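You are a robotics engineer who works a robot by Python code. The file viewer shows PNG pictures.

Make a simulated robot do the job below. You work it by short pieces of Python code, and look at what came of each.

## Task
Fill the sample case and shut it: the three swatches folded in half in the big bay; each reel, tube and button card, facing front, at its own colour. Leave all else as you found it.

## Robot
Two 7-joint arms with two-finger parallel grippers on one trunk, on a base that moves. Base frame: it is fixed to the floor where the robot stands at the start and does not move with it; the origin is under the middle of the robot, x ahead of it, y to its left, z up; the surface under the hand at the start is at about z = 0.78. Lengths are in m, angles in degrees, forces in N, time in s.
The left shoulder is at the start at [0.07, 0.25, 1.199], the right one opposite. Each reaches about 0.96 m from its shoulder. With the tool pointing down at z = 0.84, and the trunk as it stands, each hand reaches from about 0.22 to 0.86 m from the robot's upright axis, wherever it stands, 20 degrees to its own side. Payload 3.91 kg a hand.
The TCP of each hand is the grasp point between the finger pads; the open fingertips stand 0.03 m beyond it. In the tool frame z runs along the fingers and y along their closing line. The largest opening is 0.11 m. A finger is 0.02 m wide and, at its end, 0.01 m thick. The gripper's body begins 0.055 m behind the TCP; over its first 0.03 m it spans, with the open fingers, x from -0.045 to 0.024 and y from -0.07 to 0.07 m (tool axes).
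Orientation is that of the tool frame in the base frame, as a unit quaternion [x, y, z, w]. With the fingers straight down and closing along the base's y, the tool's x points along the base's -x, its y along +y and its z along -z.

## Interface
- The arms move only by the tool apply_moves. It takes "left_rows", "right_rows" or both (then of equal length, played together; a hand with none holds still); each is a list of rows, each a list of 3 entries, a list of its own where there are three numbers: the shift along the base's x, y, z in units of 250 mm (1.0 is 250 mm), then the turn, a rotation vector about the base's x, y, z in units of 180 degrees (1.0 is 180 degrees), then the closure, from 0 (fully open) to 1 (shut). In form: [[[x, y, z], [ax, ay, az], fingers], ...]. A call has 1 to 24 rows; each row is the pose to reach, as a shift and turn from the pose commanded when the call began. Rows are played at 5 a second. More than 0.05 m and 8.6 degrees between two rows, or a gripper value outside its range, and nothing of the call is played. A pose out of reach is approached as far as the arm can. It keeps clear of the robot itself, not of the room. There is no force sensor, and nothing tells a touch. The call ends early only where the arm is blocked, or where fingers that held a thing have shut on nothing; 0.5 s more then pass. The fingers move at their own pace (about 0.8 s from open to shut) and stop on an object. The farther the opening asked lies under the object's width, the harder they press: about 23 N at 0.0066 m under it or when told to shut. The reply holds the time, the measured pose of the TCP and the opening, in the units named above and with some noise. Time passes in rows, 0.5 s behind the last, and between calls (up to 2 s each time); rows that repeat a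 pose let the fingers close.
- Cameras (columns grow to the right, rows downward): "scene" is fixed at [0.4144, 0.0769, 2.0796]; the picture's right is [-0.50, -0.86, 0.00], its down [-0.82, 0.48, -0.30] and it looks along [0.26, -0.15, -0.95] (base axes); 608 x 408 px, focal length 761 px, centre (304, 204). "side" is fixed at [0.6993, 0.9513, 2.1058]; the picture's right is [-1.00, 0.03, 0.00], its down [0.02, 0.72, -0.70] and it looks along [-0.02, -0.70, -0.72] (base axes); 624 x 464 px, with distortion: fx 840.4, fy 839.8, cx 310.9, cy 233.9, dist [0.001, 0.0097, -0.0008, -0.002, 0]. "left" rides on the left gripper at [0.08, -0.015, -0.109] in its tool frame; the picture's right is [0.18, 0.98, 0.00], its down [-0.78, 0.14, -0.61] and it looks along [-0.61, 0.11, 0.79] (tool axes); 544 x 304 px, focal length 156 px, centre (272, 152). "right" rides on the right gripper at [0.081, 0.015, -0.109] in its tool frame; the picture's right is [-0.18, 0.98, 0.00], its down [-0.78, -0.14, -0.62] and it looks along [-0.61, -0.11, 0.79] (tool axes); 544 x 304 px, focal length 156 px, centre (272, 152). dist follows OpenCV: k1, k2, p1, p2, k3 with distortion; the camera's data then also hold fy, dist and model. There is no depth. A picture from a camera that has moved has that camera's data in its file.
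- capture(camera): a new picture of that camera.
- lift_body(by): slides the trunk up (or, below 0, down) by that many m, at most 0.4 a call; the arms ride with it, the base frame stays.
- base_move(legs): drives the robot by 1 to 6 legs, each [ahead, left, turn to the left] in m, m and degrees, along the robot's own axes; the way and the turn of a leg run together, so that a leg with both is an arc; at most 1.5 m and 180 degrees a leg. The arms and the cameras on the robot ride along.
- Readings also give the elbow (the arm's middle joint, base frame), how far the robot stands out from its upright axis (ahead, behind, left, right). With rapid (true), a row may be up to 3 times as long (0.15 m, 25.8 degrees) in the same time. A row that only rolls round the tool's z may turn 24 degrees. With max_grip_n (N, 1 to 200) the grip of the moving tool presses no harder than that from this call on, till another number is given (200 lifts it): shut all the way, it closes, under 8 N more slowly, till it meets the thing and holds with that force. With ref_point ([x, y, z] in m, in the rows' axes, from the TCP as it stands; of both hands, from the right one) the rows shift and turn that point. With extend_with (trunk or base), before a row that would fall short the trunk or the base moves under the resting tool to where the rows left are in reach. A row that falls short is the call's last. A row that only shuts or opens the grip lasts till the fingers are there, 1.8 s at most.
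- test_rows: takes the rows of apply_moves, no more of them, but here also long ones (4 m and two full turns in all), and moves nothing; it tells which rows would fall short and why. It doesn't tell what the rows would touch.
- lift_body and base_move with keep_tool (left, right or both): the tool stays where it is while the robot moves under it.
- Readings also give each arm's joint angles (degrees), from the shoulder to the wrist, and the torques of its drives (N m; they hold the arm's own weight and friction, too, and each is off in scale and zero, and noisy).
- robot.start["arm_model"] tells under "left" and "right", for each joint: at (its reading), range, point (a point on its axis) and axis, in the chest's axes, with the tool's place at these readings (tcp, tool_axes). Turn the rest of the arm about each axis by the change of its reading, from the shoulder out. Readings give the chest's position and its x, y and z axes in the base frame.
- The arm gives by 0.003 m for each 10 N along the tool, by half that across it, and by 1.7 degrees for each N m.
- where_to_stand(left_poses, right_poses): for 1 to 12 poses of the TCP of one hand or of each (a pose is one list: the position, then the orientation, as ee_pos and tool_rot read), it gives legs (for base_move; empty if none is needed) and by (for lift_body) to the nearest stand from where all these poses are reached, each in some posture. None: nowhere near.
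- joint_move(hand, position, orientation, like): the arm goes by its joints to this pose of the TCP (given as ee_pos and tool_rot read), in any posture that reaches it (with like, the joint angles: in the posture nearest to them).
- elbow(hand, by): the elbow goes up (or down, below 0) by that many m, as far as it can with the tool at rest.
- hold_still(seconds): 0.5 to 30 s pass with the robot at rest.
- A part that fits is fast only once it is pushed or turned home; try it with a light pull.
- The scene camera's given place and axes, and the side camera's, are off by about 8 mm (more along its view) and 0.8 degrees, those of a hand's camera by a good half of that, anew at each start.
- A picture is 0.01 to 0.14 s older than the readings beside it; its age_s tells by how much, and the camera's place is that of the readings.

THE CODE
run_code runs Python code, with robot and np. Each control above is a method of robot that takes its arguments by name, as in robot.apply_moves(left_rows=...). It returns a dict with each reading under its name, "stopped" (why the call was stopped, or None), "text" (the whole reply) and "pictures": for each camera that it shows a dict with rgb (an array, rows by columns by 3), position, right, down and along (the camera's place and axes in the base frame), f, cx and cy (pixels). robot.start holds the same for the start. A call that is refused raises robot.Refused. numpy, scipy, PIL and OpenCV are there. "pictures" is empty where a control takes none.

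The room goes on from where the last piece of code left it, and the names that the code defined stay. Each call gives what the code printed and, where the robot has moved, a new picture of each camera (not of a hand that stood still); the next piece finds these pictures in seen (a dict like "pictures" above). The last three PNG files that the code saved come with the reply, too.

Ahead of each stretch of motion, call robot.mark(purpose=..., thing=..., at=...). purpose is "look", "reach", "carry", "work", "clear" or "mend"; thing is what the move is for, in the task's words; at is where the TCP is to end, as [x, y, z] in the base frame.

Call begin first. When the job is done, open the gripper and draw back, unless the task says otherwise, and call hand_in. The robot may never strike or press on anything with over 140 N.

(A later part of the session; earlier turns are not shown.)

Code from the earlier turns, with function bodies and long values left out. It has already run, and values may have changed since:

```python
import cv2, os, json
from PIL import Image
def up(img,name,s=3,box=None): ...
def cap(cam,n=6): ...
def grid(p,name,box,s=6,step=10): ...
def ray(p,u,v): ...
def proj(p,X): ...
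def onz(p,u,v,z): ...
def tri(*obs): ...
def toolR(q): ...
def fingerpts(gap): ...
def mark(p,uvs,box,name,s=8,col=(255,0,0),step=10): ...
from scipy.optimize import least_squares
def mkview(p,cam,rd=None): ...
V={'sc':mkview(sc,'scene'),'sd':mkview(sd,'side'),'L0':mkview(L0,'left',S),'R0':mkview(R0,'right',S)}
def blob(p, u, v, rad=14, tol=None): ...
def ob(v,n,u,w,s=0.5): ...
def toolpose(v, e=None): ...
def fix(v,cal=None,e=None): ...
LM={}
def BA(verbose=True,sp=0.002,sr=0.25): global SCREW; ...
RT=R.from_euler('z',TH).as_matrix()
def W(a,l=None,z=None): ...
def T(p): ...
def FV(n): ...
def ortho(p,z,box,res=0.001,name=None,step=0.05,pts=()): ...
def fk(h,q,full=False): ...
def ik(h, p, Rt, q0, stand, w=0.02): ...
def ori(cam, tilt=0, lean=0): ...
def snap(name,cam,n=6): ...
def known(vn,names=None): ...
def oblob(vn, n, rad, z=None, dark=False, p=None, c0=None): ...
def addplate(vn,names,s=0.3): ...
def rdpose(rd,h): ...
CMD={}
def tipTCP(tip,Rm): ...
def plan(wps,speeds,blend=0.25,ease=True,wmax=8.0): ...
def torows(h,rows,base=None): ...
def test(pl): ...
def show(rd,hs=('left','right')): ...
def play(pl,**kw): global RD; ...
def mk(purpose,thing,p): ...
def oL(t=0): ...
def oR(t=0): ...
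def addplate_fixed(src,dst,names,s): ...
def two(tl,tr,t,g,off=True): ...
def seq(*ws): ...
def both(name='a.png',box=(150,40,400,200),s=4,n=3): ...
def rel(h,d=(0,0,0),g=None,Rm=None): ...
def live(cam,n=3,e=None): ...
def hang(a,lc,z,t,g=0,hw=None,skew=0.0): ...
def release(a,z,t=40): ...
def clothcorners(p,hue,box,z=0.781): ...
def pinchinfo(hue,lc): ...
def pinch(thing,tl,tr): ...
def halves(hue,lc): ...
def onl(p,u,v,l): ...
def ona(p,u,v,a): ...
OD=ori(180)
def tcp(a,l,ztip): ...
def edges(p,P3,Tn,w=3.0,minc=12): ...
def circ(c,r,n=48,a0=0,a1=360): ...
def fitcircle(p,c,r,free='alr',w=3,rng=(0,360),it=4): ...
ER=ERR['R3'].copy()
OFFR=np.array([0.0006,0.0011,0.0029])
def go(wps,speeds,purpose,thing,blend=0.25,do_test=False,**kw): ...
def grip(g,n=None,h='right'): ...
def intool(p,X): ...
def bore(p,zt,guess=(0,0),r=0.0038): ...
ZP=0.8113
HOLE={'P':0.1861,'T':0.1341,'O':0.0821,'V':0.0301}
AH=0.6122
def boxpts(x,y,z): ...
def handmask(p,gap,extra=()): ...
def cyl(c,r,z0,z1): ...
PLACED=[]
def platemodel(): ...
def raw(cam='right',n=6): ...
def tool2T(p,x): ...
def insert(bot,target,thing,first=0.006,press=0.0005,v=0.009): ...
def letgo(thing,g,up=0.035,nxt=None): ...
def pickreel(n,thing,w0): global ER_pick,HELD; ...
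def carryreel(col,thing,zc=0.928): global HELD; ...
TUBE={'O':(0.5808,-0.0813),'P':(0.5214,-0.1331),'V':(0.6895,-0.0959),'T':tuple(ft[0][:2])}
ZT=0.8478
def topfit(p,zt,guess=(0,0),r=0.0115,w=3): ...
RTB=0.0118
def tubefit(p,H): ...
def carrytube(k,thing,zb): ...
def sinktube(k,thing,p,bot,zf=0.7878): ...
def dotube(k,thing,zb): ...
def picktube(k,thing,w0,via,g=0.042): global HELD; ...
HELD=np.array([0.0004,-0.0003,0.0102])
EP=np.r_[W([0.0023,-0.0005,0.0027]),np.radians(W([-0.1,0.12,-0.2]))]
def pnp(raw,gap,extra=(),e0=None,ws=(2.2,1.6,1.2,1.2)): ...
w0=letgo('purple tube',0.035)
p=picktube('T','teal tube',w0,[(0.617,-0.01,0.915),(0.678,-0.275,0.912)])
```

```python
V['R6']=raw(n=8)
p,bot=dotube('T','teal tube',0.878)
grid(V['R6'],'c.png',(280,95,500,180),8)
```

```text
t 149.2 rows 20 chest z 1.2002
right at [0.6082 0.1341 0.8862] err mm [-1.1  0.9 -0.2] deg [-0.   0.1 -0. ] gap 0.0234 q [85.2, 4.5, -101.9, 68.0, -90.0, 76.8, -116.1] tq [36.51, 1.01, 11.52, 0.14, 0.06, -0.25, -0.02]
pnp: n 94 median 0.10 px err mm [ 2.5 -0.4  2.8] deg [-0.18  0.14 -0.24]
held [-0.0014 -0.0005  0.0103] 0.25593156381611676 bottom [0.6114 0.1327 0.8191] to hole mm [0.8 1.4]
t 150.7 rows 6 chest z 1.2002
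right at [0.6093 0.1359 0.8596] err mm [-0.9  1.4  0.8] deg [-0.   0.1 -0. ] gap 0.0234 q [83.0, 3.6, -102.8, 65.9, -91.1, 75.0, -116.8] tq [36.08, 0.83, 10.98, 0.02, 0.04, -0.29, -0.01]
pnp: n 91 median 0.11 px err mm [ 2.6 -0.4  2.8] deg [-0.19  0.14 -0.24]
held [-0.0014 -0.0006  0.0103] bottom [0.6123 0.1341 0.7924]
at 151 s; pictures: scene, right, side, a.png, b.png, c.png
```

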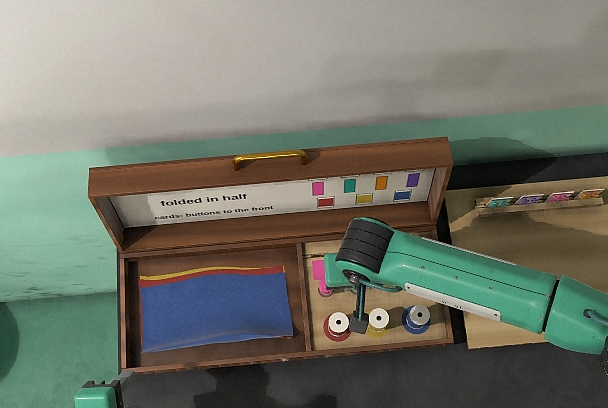

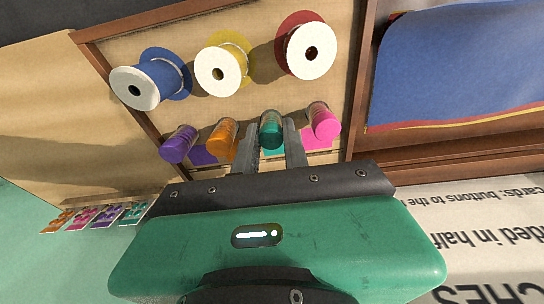

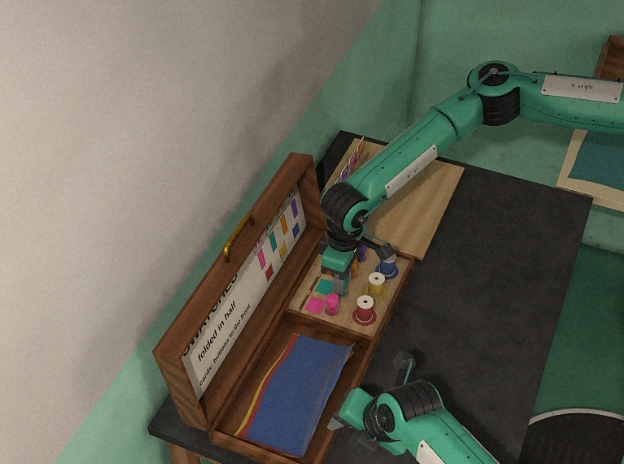

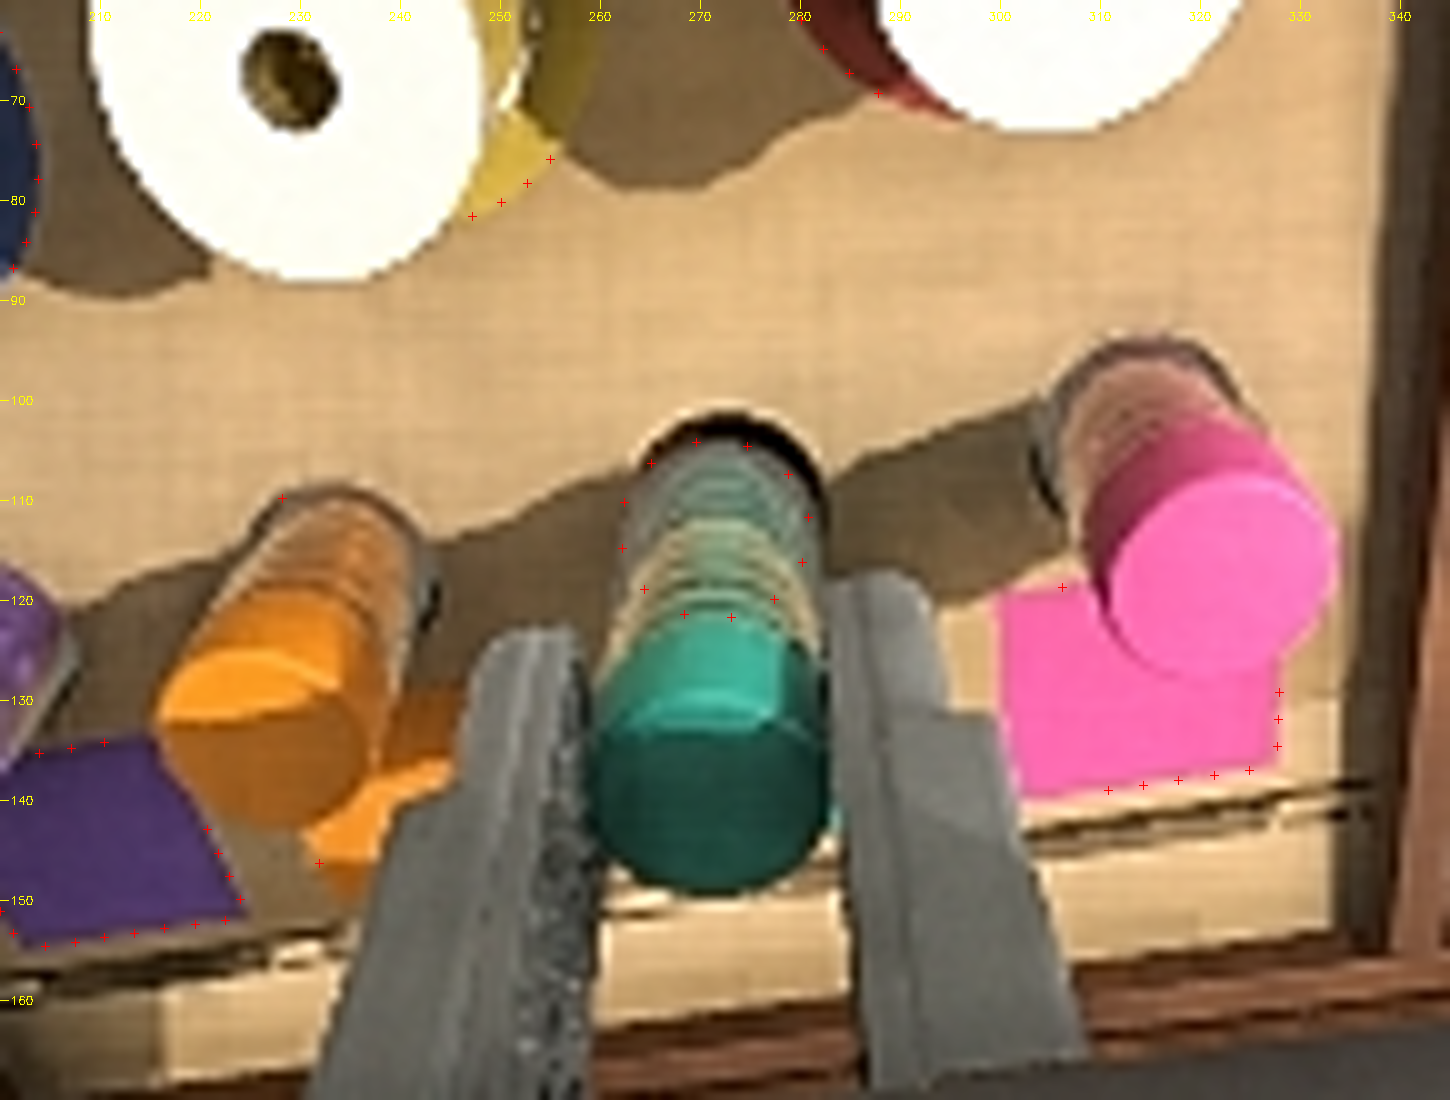

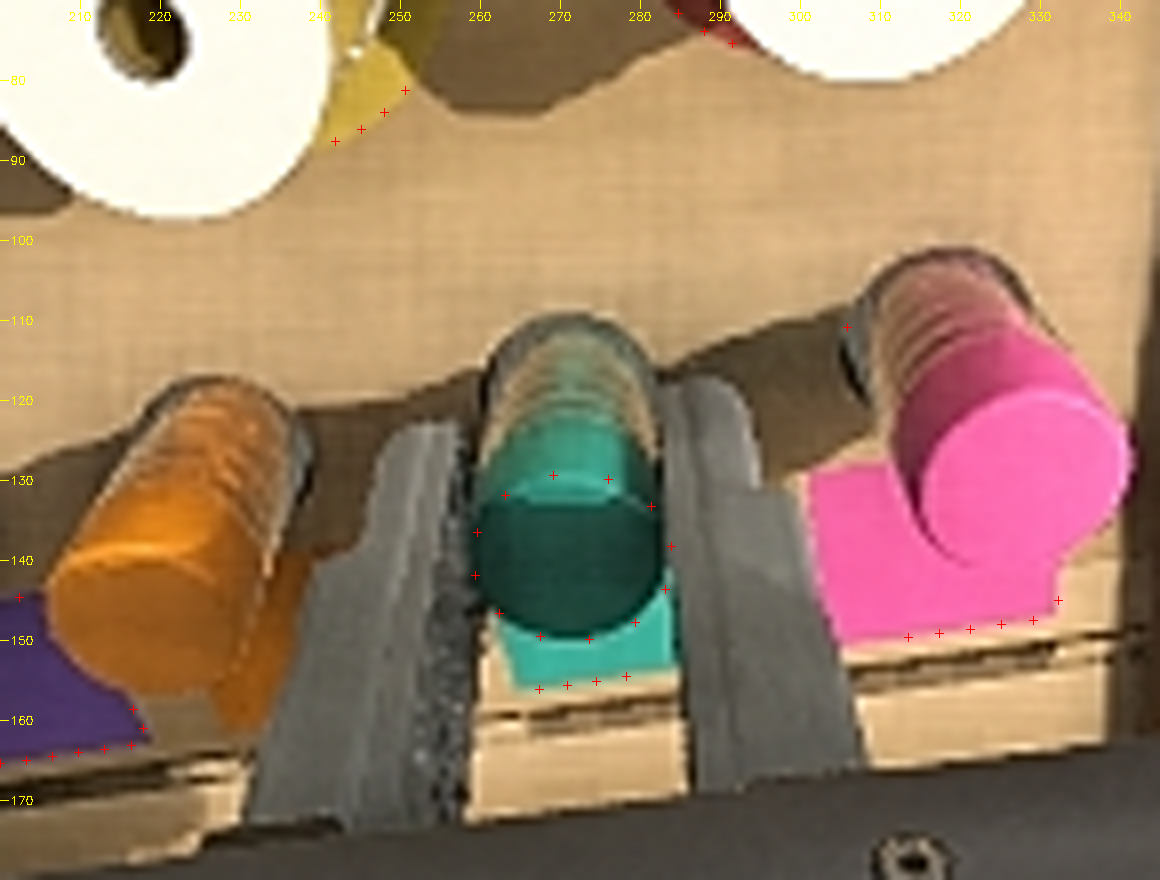

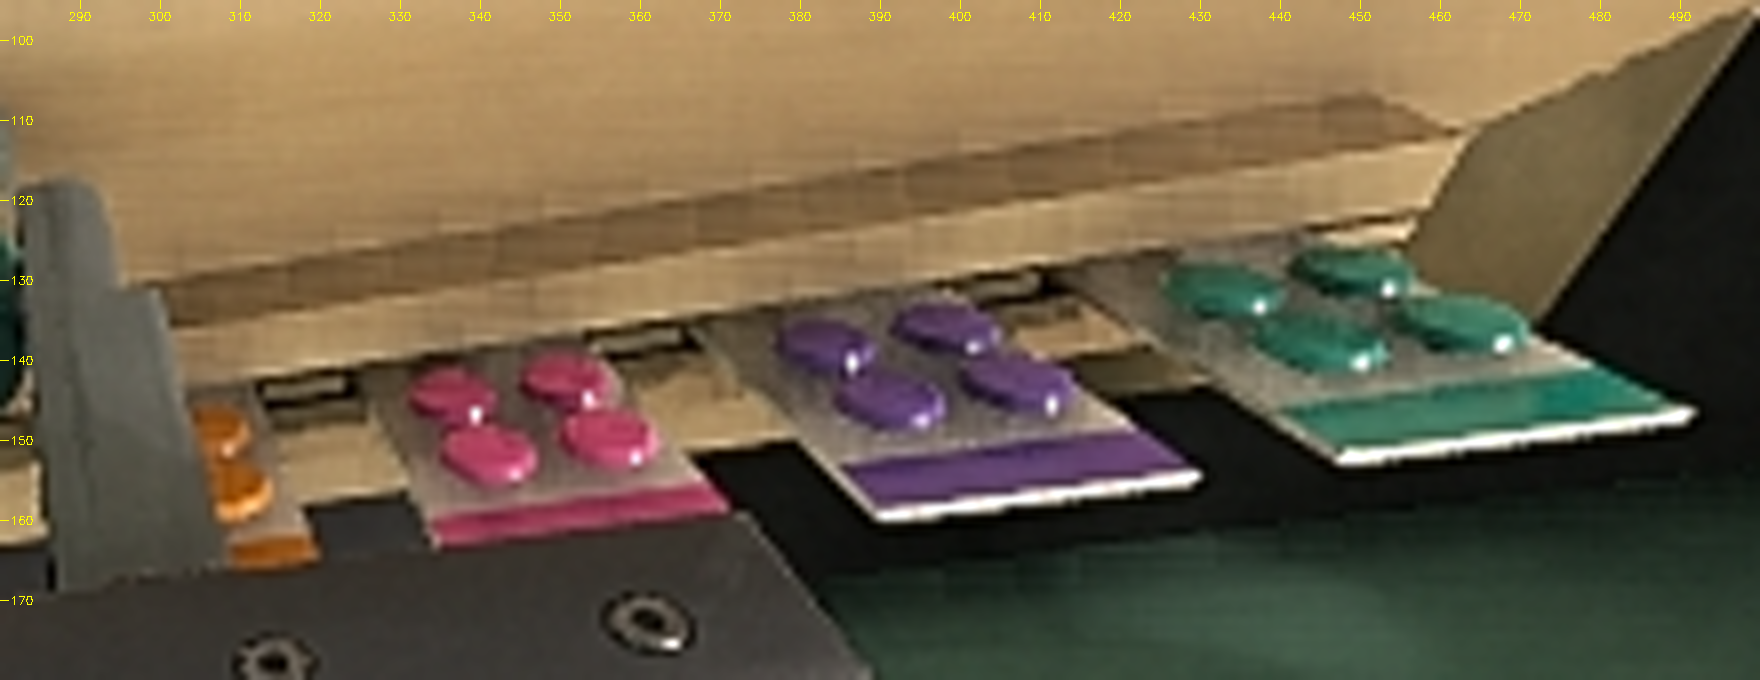

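```python
R6=fix(V['R6'],None,ER); SC=FV('sc1')
for nm,a,b in [('V r',(389.0,159.6),(543.9,194.3)),('V l',(430.1,154.5),(522.5,195.4)),('T r',(447.1,152.5),(513.1,197)),('T l',(491.8,146.5),(491.5,198.1))]:
    X,e=tri((R6,*a),(SC,*b)); print(nm,T(X),e)
for nm,b in [('Tl',(491.5,198.1)),('Tr',(513.1,197)),('Vl',(522.5,195.4)),('Vr',(543.9,194.3)),('Pl',(553.1,192.9)),('Pr',(574.1,191.6)),('Ol',(583.5,190.3)),('Or',(604.8,189))]: print(nm,T(onz(SC,*b,0.847)))
R5=pnp(V['R5'],0.0234,ws=(3,2,1.5,1.2))
a=ortho(R5,ZP,(0.64,0.70,-0.005,0.125),0.0001,step=0.01)
b=ortho(FV('sc2'),ZP,(0.64,0.70,-0.005,0.125),0.0001,step=0.01)
Image.fromarray(np.vstack([a,b])).save('a.png')
grid(V['R5'],'b.png',(355,40,544,110),9)
# card plane view from R6
def plane_a(p,a,box,res=0.0002):
    l0,l1,z0,z1=box; ll=l1-(np.arange(int((l1-l0)/res))+.5)*res; zz=z1-(np.arange(int((z1-z0)/res))+.5)*res
    Z,Lg=np.meshgrid(zz,ll,indexing='ij'); uv=proj(p,W(np.stack([np.full_like(Z,a),Lg,Z],-1))).astype(np.float32)-0.5
    im=cv2.remap(p['rgb'],uv[...,0],uv[...,1],cv2.INTER_CUBIC)
    for z in np.arange(np.ceil(z0*100)/100,z1,0.01): Y=int((z1-z)/res); cv2.line(im,(0,Y),(10,Y),(255,255,0),1); cv2.putText(im,'%.2f'%z,(12,Y+4),0,0.4,(255,255,0),1)
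    for l in np.arange(np.ceil(l0*100)/100,l1,0.01): X=int((l1-l)/res); cv2.line(im,(X,0),(X,10),(255,255,0),1); cv2.putText(im,'%.2f'%l,(X-18,22),0,0.35,(255,255,0),1)
    return im
Image.fromarray(plane_a(R6,0.744,(-0.32,-0.09,0.78,0.86),0.00015)).save('c.png')
```

```text
V r [ 0.7318 -0.1939  0.8518] [0.0003, 0.0003]
V l [ 0.7323 -0.1572  0.8524] [0.0011, 0.0011]
T r [ 0.732  -0.1416  0.8518] [0.0002, 0.0002]
T l [ 0.7323 -0.1046  0.8521] [0.0013, 0.0013]
Tl [ 0.7352 -0.1066  0.847 ]
Tr [ 0.7337 -0.1432  0.847 ]
Vl [ 0.735  -0.1595  0.847 ]
Vr [ 0.7336 -0.1958  0.847 ]
Pl [ 0.7346 -0.2118  0.847 ]
Pr [ 0.7335 -0.2475  0.847 ]
Ol [ 0.7343 -0.2638  0.847 ]
Or [ 0.7332 -0.3001  0.847 ]
pnp: n 69 median 0.20 px err mm [1.9 0.1 1.8] deg [ 0.03  0.18 -0.23]
at 151 s; pictures: a.png, b.png, c.png
```

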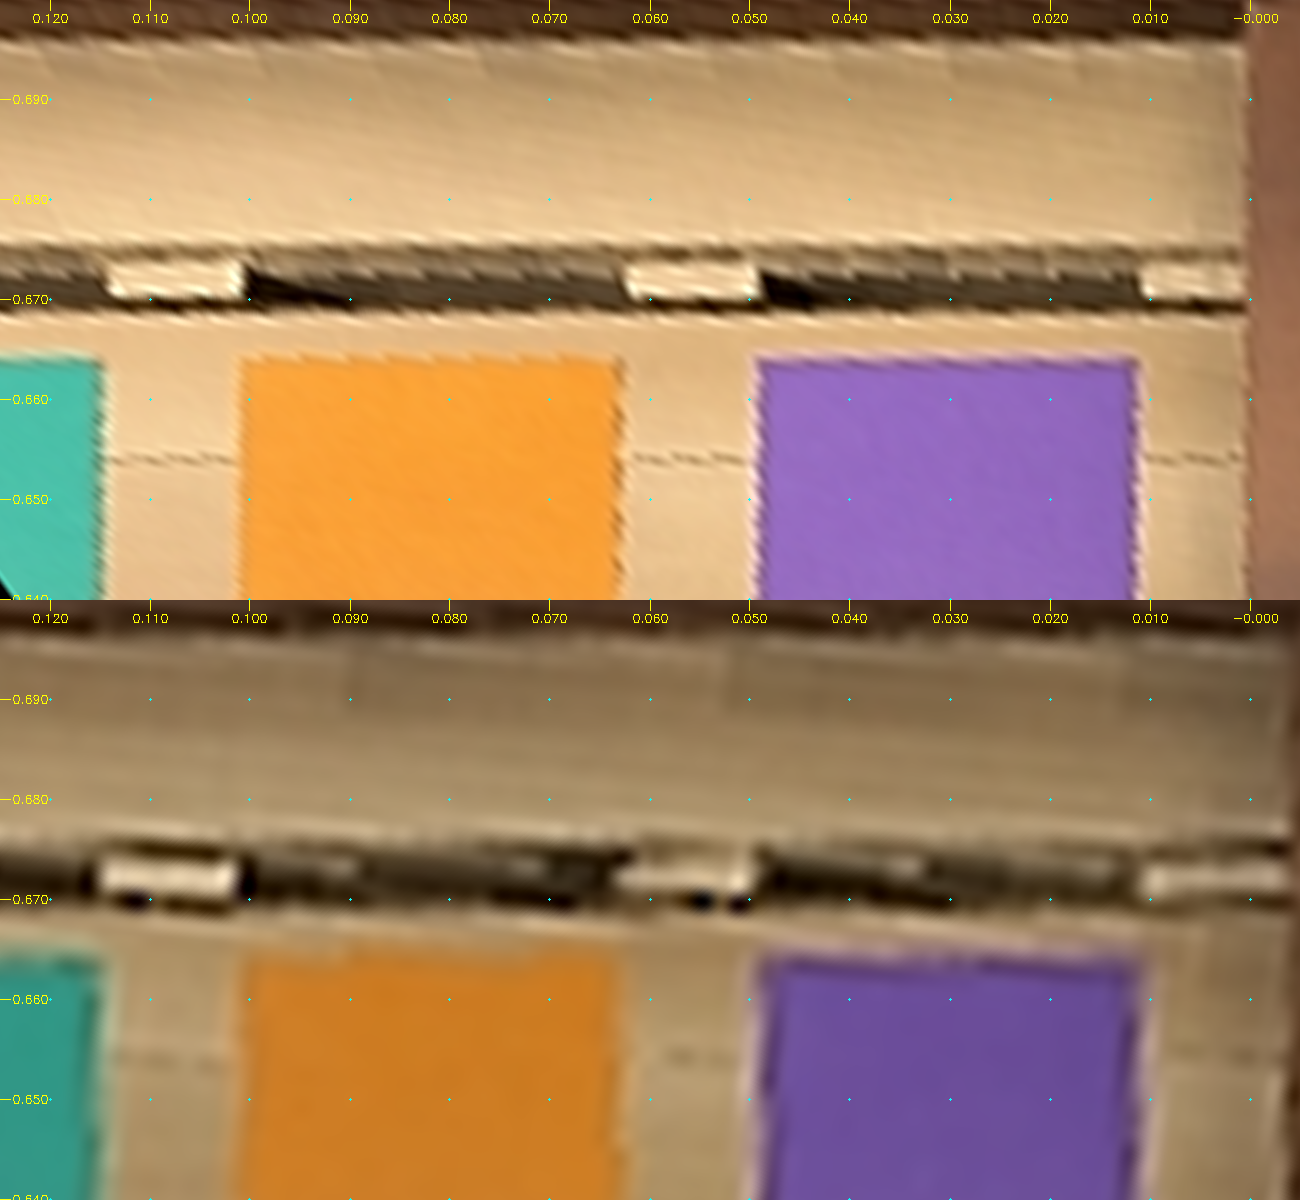

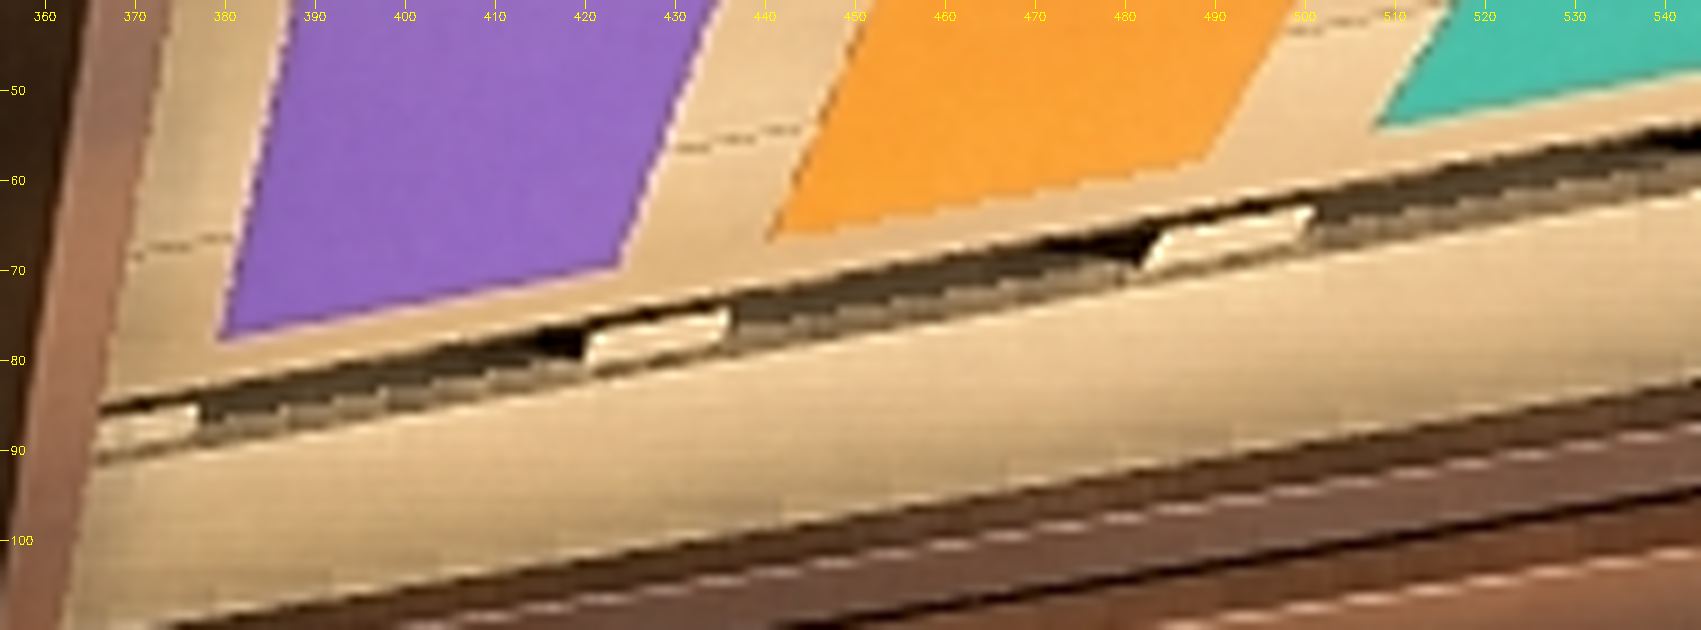

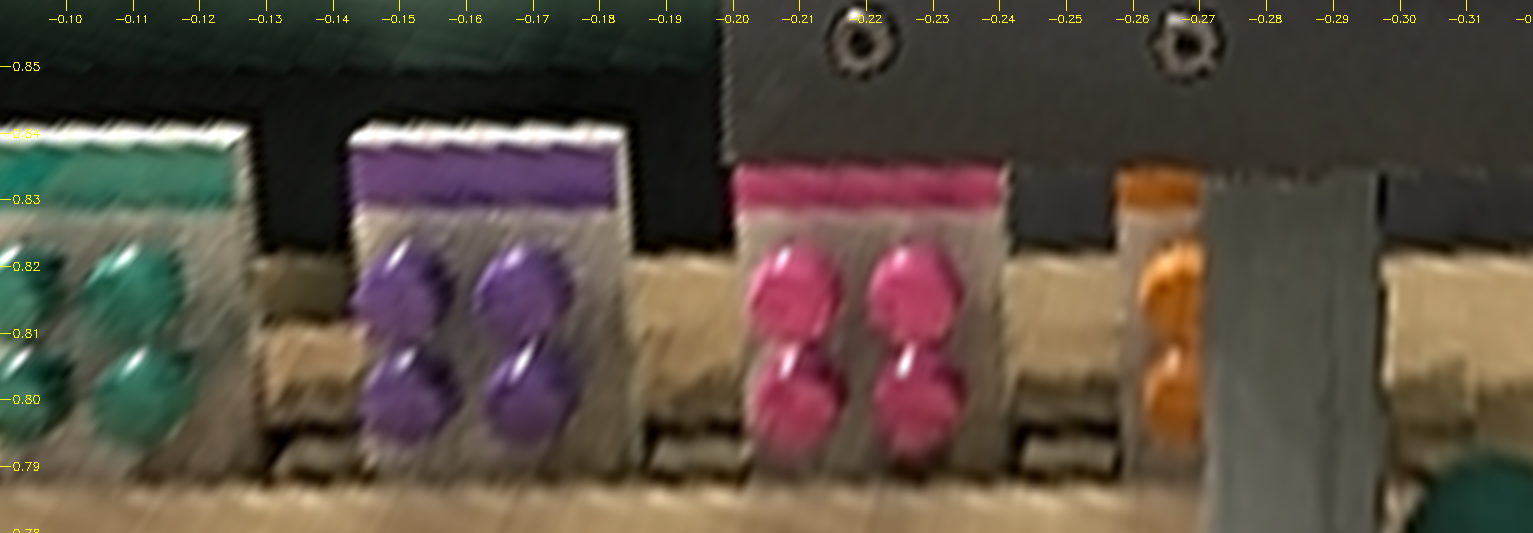

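```python
# hand size from the earlier scene and hand pictures
pL=FV('L1')
for nm,uv,zt in [('housing top corner',(292,218),-0.112),('housing low corner',(294.5,258),-0.075),('camera far corner',(262,324),-0.125),('camera far corner2',(279,315.5),-0.125)]:
    X=onz(FV('sc1'),*uv,pL['tp'][2]-zt); print(nm,pL['tR'].T@(X-pL['tp']))
pR=FV('R0')
for nm,uv in [('black end',(148,214)),('green l',(108.5,285)),('green r',(446,268))]:
    o,d=ray(pR,*uv); o=pR['tR'].T@(o-pR['tp']); d=pR['tR'].T@d; print(nm,o+d*(0.021-o[0])/d[0])
def boxs(x,y,z,n=5):
    g=np.stack(np.meshgrid(np.linspace(*x,n),np.linspace(*y,2*n+1),np.linspace(*z,n),indexing='ij'),-1).reshape(-1,3); return g
HAND={'housing':boxs((-0.024,0.024),(-0.058,0.058),(-0.115,-0.055)),'backbox':boxs((-0.046,-0.02),(-0.025,0.025),(-0.12,-0.07),3),
      'camera':boxs((0.066,0.109),(-0.002,0.034),(-0.14,-0.10),3),'wrist':np.vstack([cyl((0,0),0.04,z,z-0.01) for z in(-0.11,-0.13,-0.15)]),
      'joint6':np.array([[0.062*np.cos(t)*k,0.062*np.sin(t)*k,z] for t in np.linspace(0,6.28,24) for k,z in((0.8,-0.155),(1,-0.175),(1,-0.205))])}
HINGE=np.array([0.705,0,0.82]); LIDANG=99.8
def lidframe(ang):
    c,s=np.cos(np.radians(ang)),np.sin(np.radians(ang)); return np.array([[-c,0,s],[0,1,0],[s,0,c]])  # rows: along the lid, left, out of the lid's top
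LIDBOX=[((0,0.2),(-0.011,-0.003),(0,0.048)),((0,0.2),(0.519,0.527),(0,0.048)),((0.192,0.2),(-0.011,0.527),(0,0.048)),((0,0.008),(-0.011,0.527),(0,0.048)),((0,0.2),(-0.011,0.527),(0.041,0.048))]
def clearance(rows,ang=LIDANG):
    best={}
    for i,(pp,Rm,g) in enumerate(rows):
        for nm,Q in HAND.items():
            X=((pp+Q@Rm.T)-HINGE)@lidframe(ang).T
            d=min(np.linalg.norm(np.maximum(np.maximum(np.array(b)[:,0]-X,X-np.array(b)[:,1]),0),axis=1).min() for b in LIDBOX)
            if nm not in best or d<best[nm][0]: best[nm]=(round(float(d),4),i)
    return best
print(lidframe(LIDANG)@(T(LM['lidFR'])-HINGE),lidframe(LIDANG)@(T(LM['lidBR'])-HINGE),lidframe(LIDANG)@(T(LM['lO'])-HINGE))
OC=ori(90); OCL=ori(90,0,10)
for nm,pp,Rm in [('V slot low',(0.672,0.030,0.87),OC),('V slot pre',(0.672,0.030,0.899),OC),('V slot high',(0.672,0.030,0.914),OC),('pass',(0.652,-0.007,0.914),OC),('T rack',tipTCP((0.732,-0.1235,0.842),OC),OC),('T rack lean',tipTCP((0.732,-0.1235,0.842),OCL),OCL),('T rack lean up',tipTCP((0.732,-0.1235,0.88),OCL),OCL)]:
    print(nm,clearance([(np.array(pp),Rm,0)]))
Image.fromarray(np.vstack([plane_a(R6,0.731,(-0.32,-0.09,0.78,0.86),0.00015),ortho(R6,0.806,(0.70,0.76,-0.32,-0.09),0.00015,step=0.01)[:,:1533],ortho(FV('sc2'),0.806,(0.70,0.76,-0.32,-0.09),0.00015,step=0.01)[:,:1533]])).save('c.png')
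```

```text
housing top corner [-0.0178 -0.0551 -0.112 ]
housing low corner [ 0.0206 -0.054  -0.0751]
camera far corner [ 0.1041 -0.0119 -0.1252]
camera far corner2 [ 0.0965 -0.0312 -0.1252]
black end [ 0.021  -0.0554 -0.0721]
green l [ 0.021  -0.0518 -0.0987]
green r [ 0.021   0.0528 -0.0983]
[ 0.1985 -0.0113  0.0006] [ 0.1986 -0.011   0.0484] [0.0865 0.0818 0.0429]
V slot low {'housing': (0.009, 0), 'backbox': (0.0283, 0), 'camera': (0.0317, 0), 'wrist': (0.0257, 0), 'joint6': (0.0193, 0)}
V slot pre {'housing': (0.0084, 0), 'backbox': (0.0332, 0), 'camera': (0.0329, 0), 'wrist': (0.0257, 0), 'joint6': (0.0409, 0)}
V slot high {'housing': (0.0084, 0), 'backbox': (0.0358, 0), 'camera': (0.032, 0), 'wrist': (0.0279, 0), 'joint6': (0.0548, 0)}
pass {'housing': (0.0204, 0), 'backbox': (0.0578, 0), 'camera': (0.0519, 0), 'wrist': (0.0475, 0), 'joint6': (0.0641, 0)}
T rack {'housing': (0.0885, 0), 'backbox': (0.1325, 0), 'camera': (0.0035, 0), 'wrist': (0.0725, 0), 'joint6': (0.0591, 0)}
T rack lean {'housing': (0.1036, 0), 'backbox': (0.1496, 0), 'camera': (0.0277, 0), 'wrist': (0.0974, 0), 'joint6': (0.0951, 0)}
T rack lean up {'housing': (0.1036, 0), 'backbox': (0.1496, 0), 'camera': (0.0296, 0), 'wrist': (0.098, 0), 'joint6': (0.11, 0)}
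at 151 s; pictures: c.png
```

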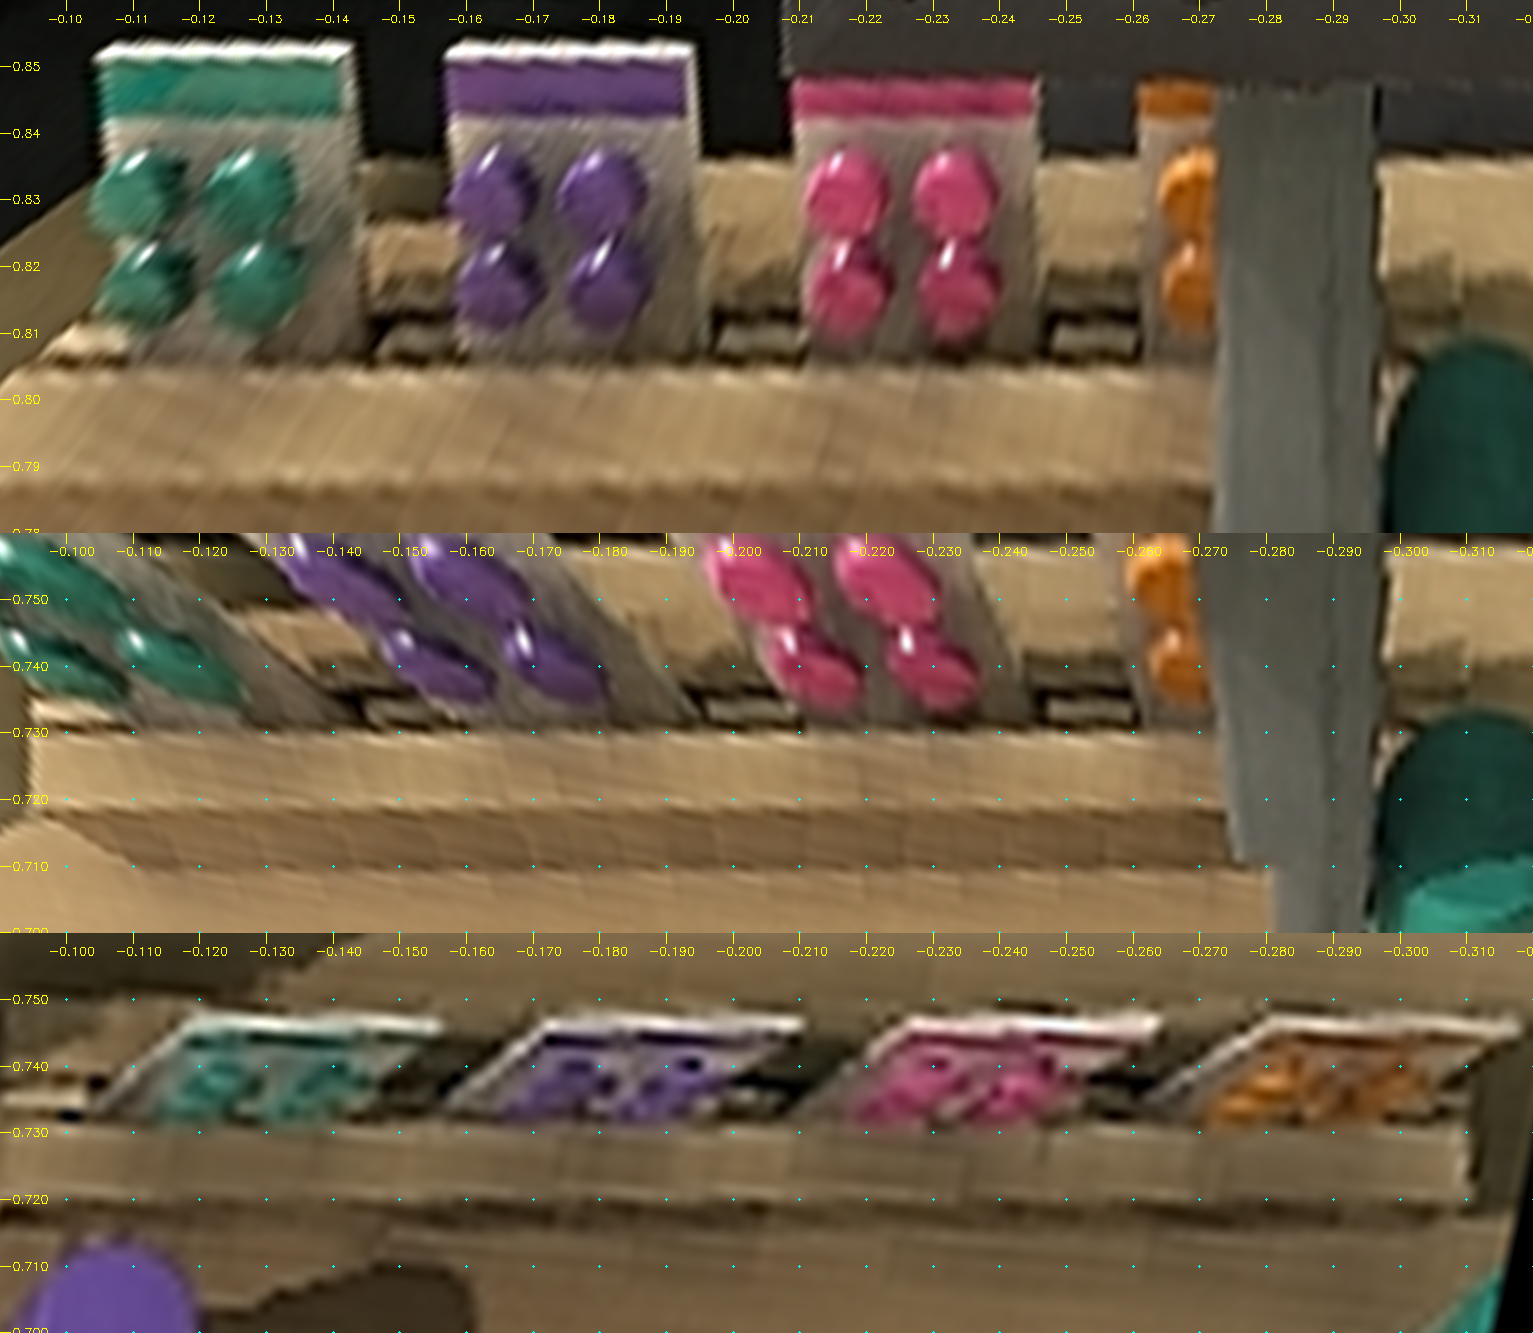

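```python
CARD={'T':-0.1238,'V':-0.1758,'P':-0.2278,'O':-0.2798}; AC=0.7325; ZC=0.852
OFFC=np.array([0.001,0.0012,0.0028])
w0=letgo('teal tube',0.035); PLACED.append(cyl((AH,HOLE['T']),0.0135,ZP,0.853))
wps=[w0,(np.array([0.612,0.09,0.915]),ori(172),0.03),(np.array([0.635,-0.13,0.915]),ori(115),0.02),(np.array([0.715,-0.176,0.907]),ori(93),0.016),(tcp(AC,CARD['V'],ZC+0.010)-OFFC,OC,0.016)]
pl=plan({'right':wps},[0.025,0.035,0.043,0.035,0.018]); print(clearance(pl['right'])); test(pl)
mk('reach','purple button card',pl['right'][-1][0]); play(pl)
p=live('right',8,ER)
def cardpts(a,l,z=ZC): return np.array([[a,l+0.018,z],[a,l-0.018,z]])
mark(p,proj(p,W(np.vstack([cardpts(AC,l) for l in CARD.values()]))),(215,20,325,180),'a.png',9);
```

```text
t 151.4 rows 1 chest z 1.2002
right at [0.6093 0.1359 0.8595] err mm [-0.9  1.4  0.7] deg [-0.   0.2 -0. ] gap 0.0353 q [83.0, 3.5, -102.8, 65.8, -91.0, 75.1, -116.8] tq [36.89, 1.36, 10.96, -0.32, 0.16, -0.24, -0.05]
{'housing': (0.0482, 7), 'backbox': (0.0582, 6), 'camera': (0.0468, 12), 'wrist': (0.0778, 6), 'joint6': (0.071, 0)}
16 rows; every row is in reach
t 154.9 rows 16 chest z 1.1999
right at [ 0.7311 -0.1757  0.8898] err mm [-0.4  1.3  0.6] deg [ 0.2  0.  -0.2] gap 0.0165 q [84.9, 25.4, -100.5, 52.9, -85.9, 76.9, -62.5] tq [39.66, 3.79, 9.29, -0.7, 0.0, -0.36, -0.06]
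at 155 s; pictures: scene, right, side, a.png
```

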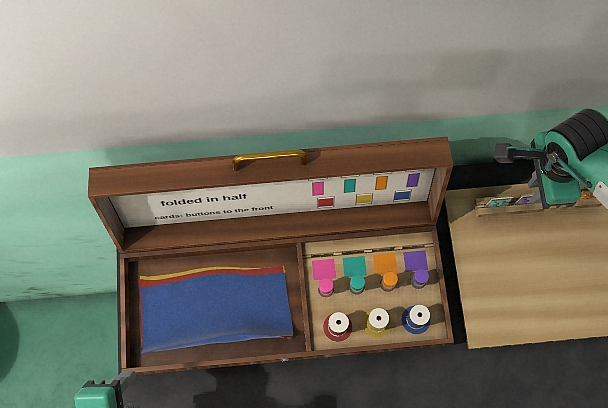

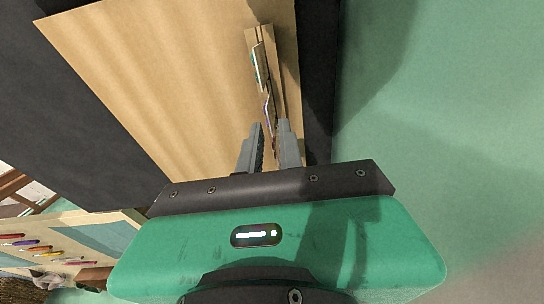

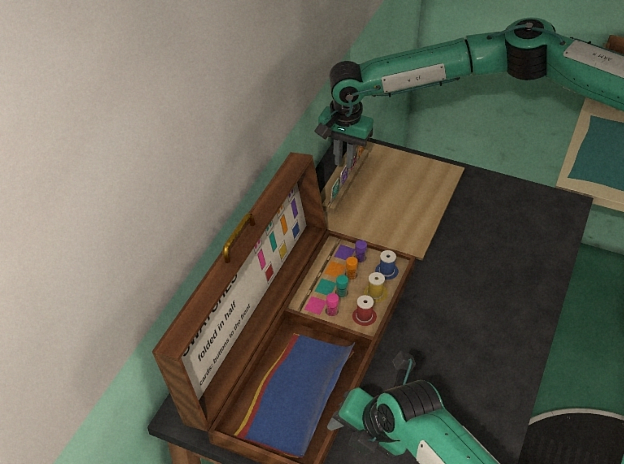

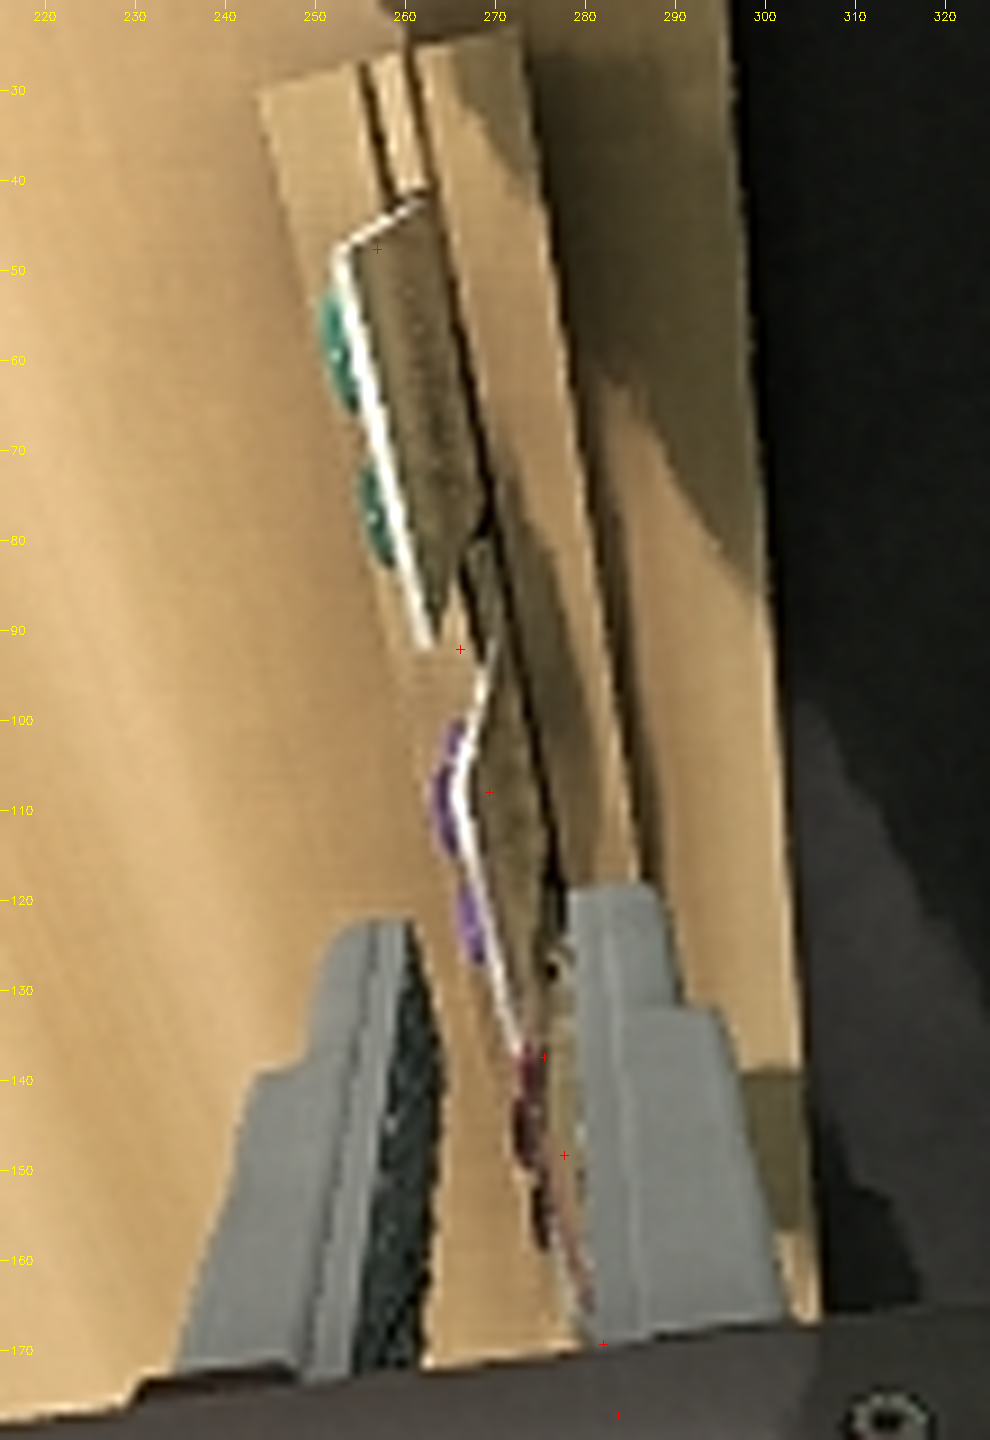

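```python
print('tcp',T(p['tp']),'axes',np.round(RT.T@p['tR'],4).tolist())
for nm,uv,z in [('V near',(265.9,107.5),ZC),('V far',(272.7,136),ZC),('T near',(253,47.3),ZC),('T far',(262.3,92),ZC),('slot',(258,26.5),0.8075),('slot',(260.3,40),0.8075),('slot mid',(268.6,85),0.8075),('rack f',(243.5,30),0.8075),('rack b',(272.5,23),0.8075),('T foot',(262,41.7),0.8075)]:
    print(nm,T(onz(p,*uv,z)))
V['R7']=raw(n=8)
Image.fromarray(np.vstack([ortho(p,0.8075,(0.71,0.755,-0.24,-0.08),0.0001,step=0.01),ortho(p,ZC,(0.71,0.755,-0.24,-0.08),0.0001,step=0.01)])).save('a.png')
```

```text
tcp [ 0.7312 -0.1759  0.8918] axes [[0.0069, 1.0, 0.0004], [1.0, -0.0069, 0.0036], [0.0036, 0.0004, -1.0]]
V near [ 0.7292 -0.1566  0.852 ]
V far [ 0.7298 -0.1913  0.852 ]
T near [ 0.7295 -0.105   0.852 ]
T far [ 0.729 -0.141  0.852]
slot [ 0.7334 -0.0916  0.8075]
slot [ 0.7332 -0.1025  0.8075]
slot mid [ 0.7329 -0.1471  0.8075]
rack f [ 0.7186 -0.0915  0.8075]
rack b [ 0.7479 -0.0916  0.8075]
T foot [ 0.7346 -0.1042  0.8075]
at 155 s; pictures: a.png
```

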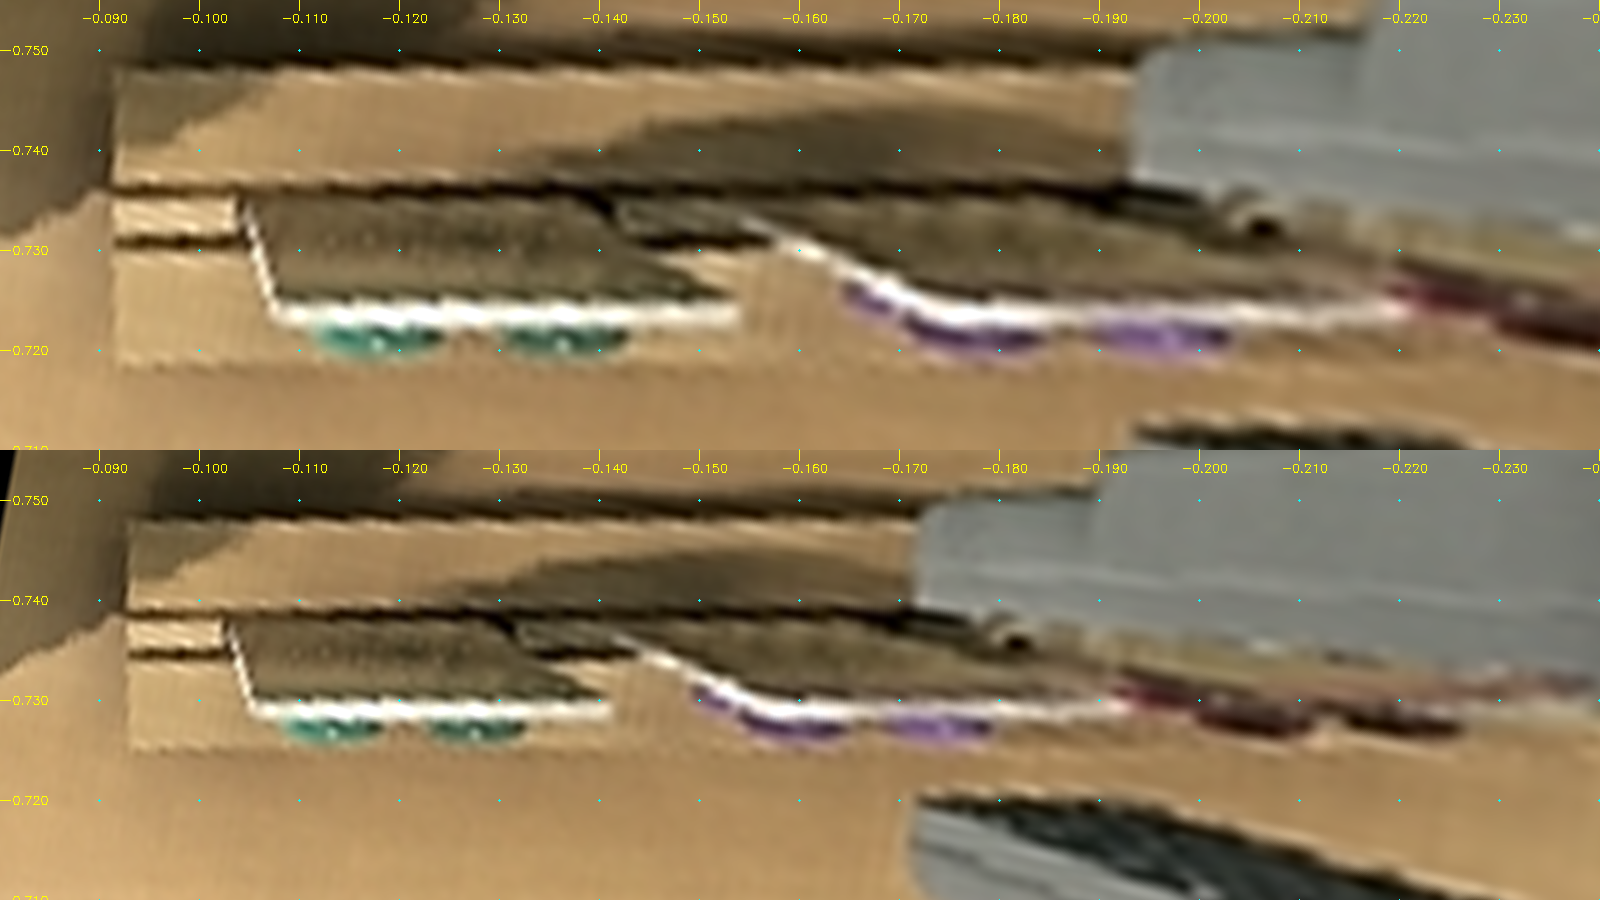

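```python
OC=ori(90.4); OCL=ori(90.4,0,10)
c=CMD['right'][0]
go([(c+[0.0015,0.001,-0.008],OC,0.016),(c+[0.0019,0.0011,-0.0208],OC,0.016)],[0.008,0.008],'reach','purple button card')
p0=live('right',6,ER); grip(0.0,8); p=live('right',8,ER)
print(T(p['tp']))
def cardbox(p,x0=0.0,zt=0.019,h=0.0645): return p['tp']+np.array([[x0+0.018,-0.0003,zt],[x0-0.018,-0.0003,zt],[x0+0.018,-0.0003,zt+h],[x0-0.018,-0.0003,zt+h]])@p['tR'].T
a=mark(p0,proj(p0,cardbox(p0)),(235,70,305,170),'a.png',11); b=mark(p,proj(p,cardbox(p)),(235,70,305,170),'a.png',11); Image.fromarray(np.hstack([a,b])).save('a.png')
```

```text
t 156.2 rows 5 chest z 1.1999
right at [ 0.7329 -0.175   0.8694] err mm [-0.5  0.9  1. ] deg [ 0.   0.  -0.1] gap 0.0165 q [83.2, 24.4, -100.6, 50.8, -86.3, 75.5, -63.9] tq [38.95, 3.31, 9.69, -0.33, 0.07, -0.35, -0.07]
t 157.7 rows 1 chest z 1.1999
right at [ 0.7328 -0.1748  0.8692] err mm [-0.6  1.1  0.8] deg [-0.2  0.1 -0.1] gap 0.0007 q [83.2, 24.2, -100.7, 50.6, -86.4, 75.7, -63.9] tq [39.09, 2.4, 9.82, -0.78, 0.13, -0.19, -0.06]
[ 0.7328 -0.175   0.8713]
at 158 s; pictures: scene, right, side, a.png
```

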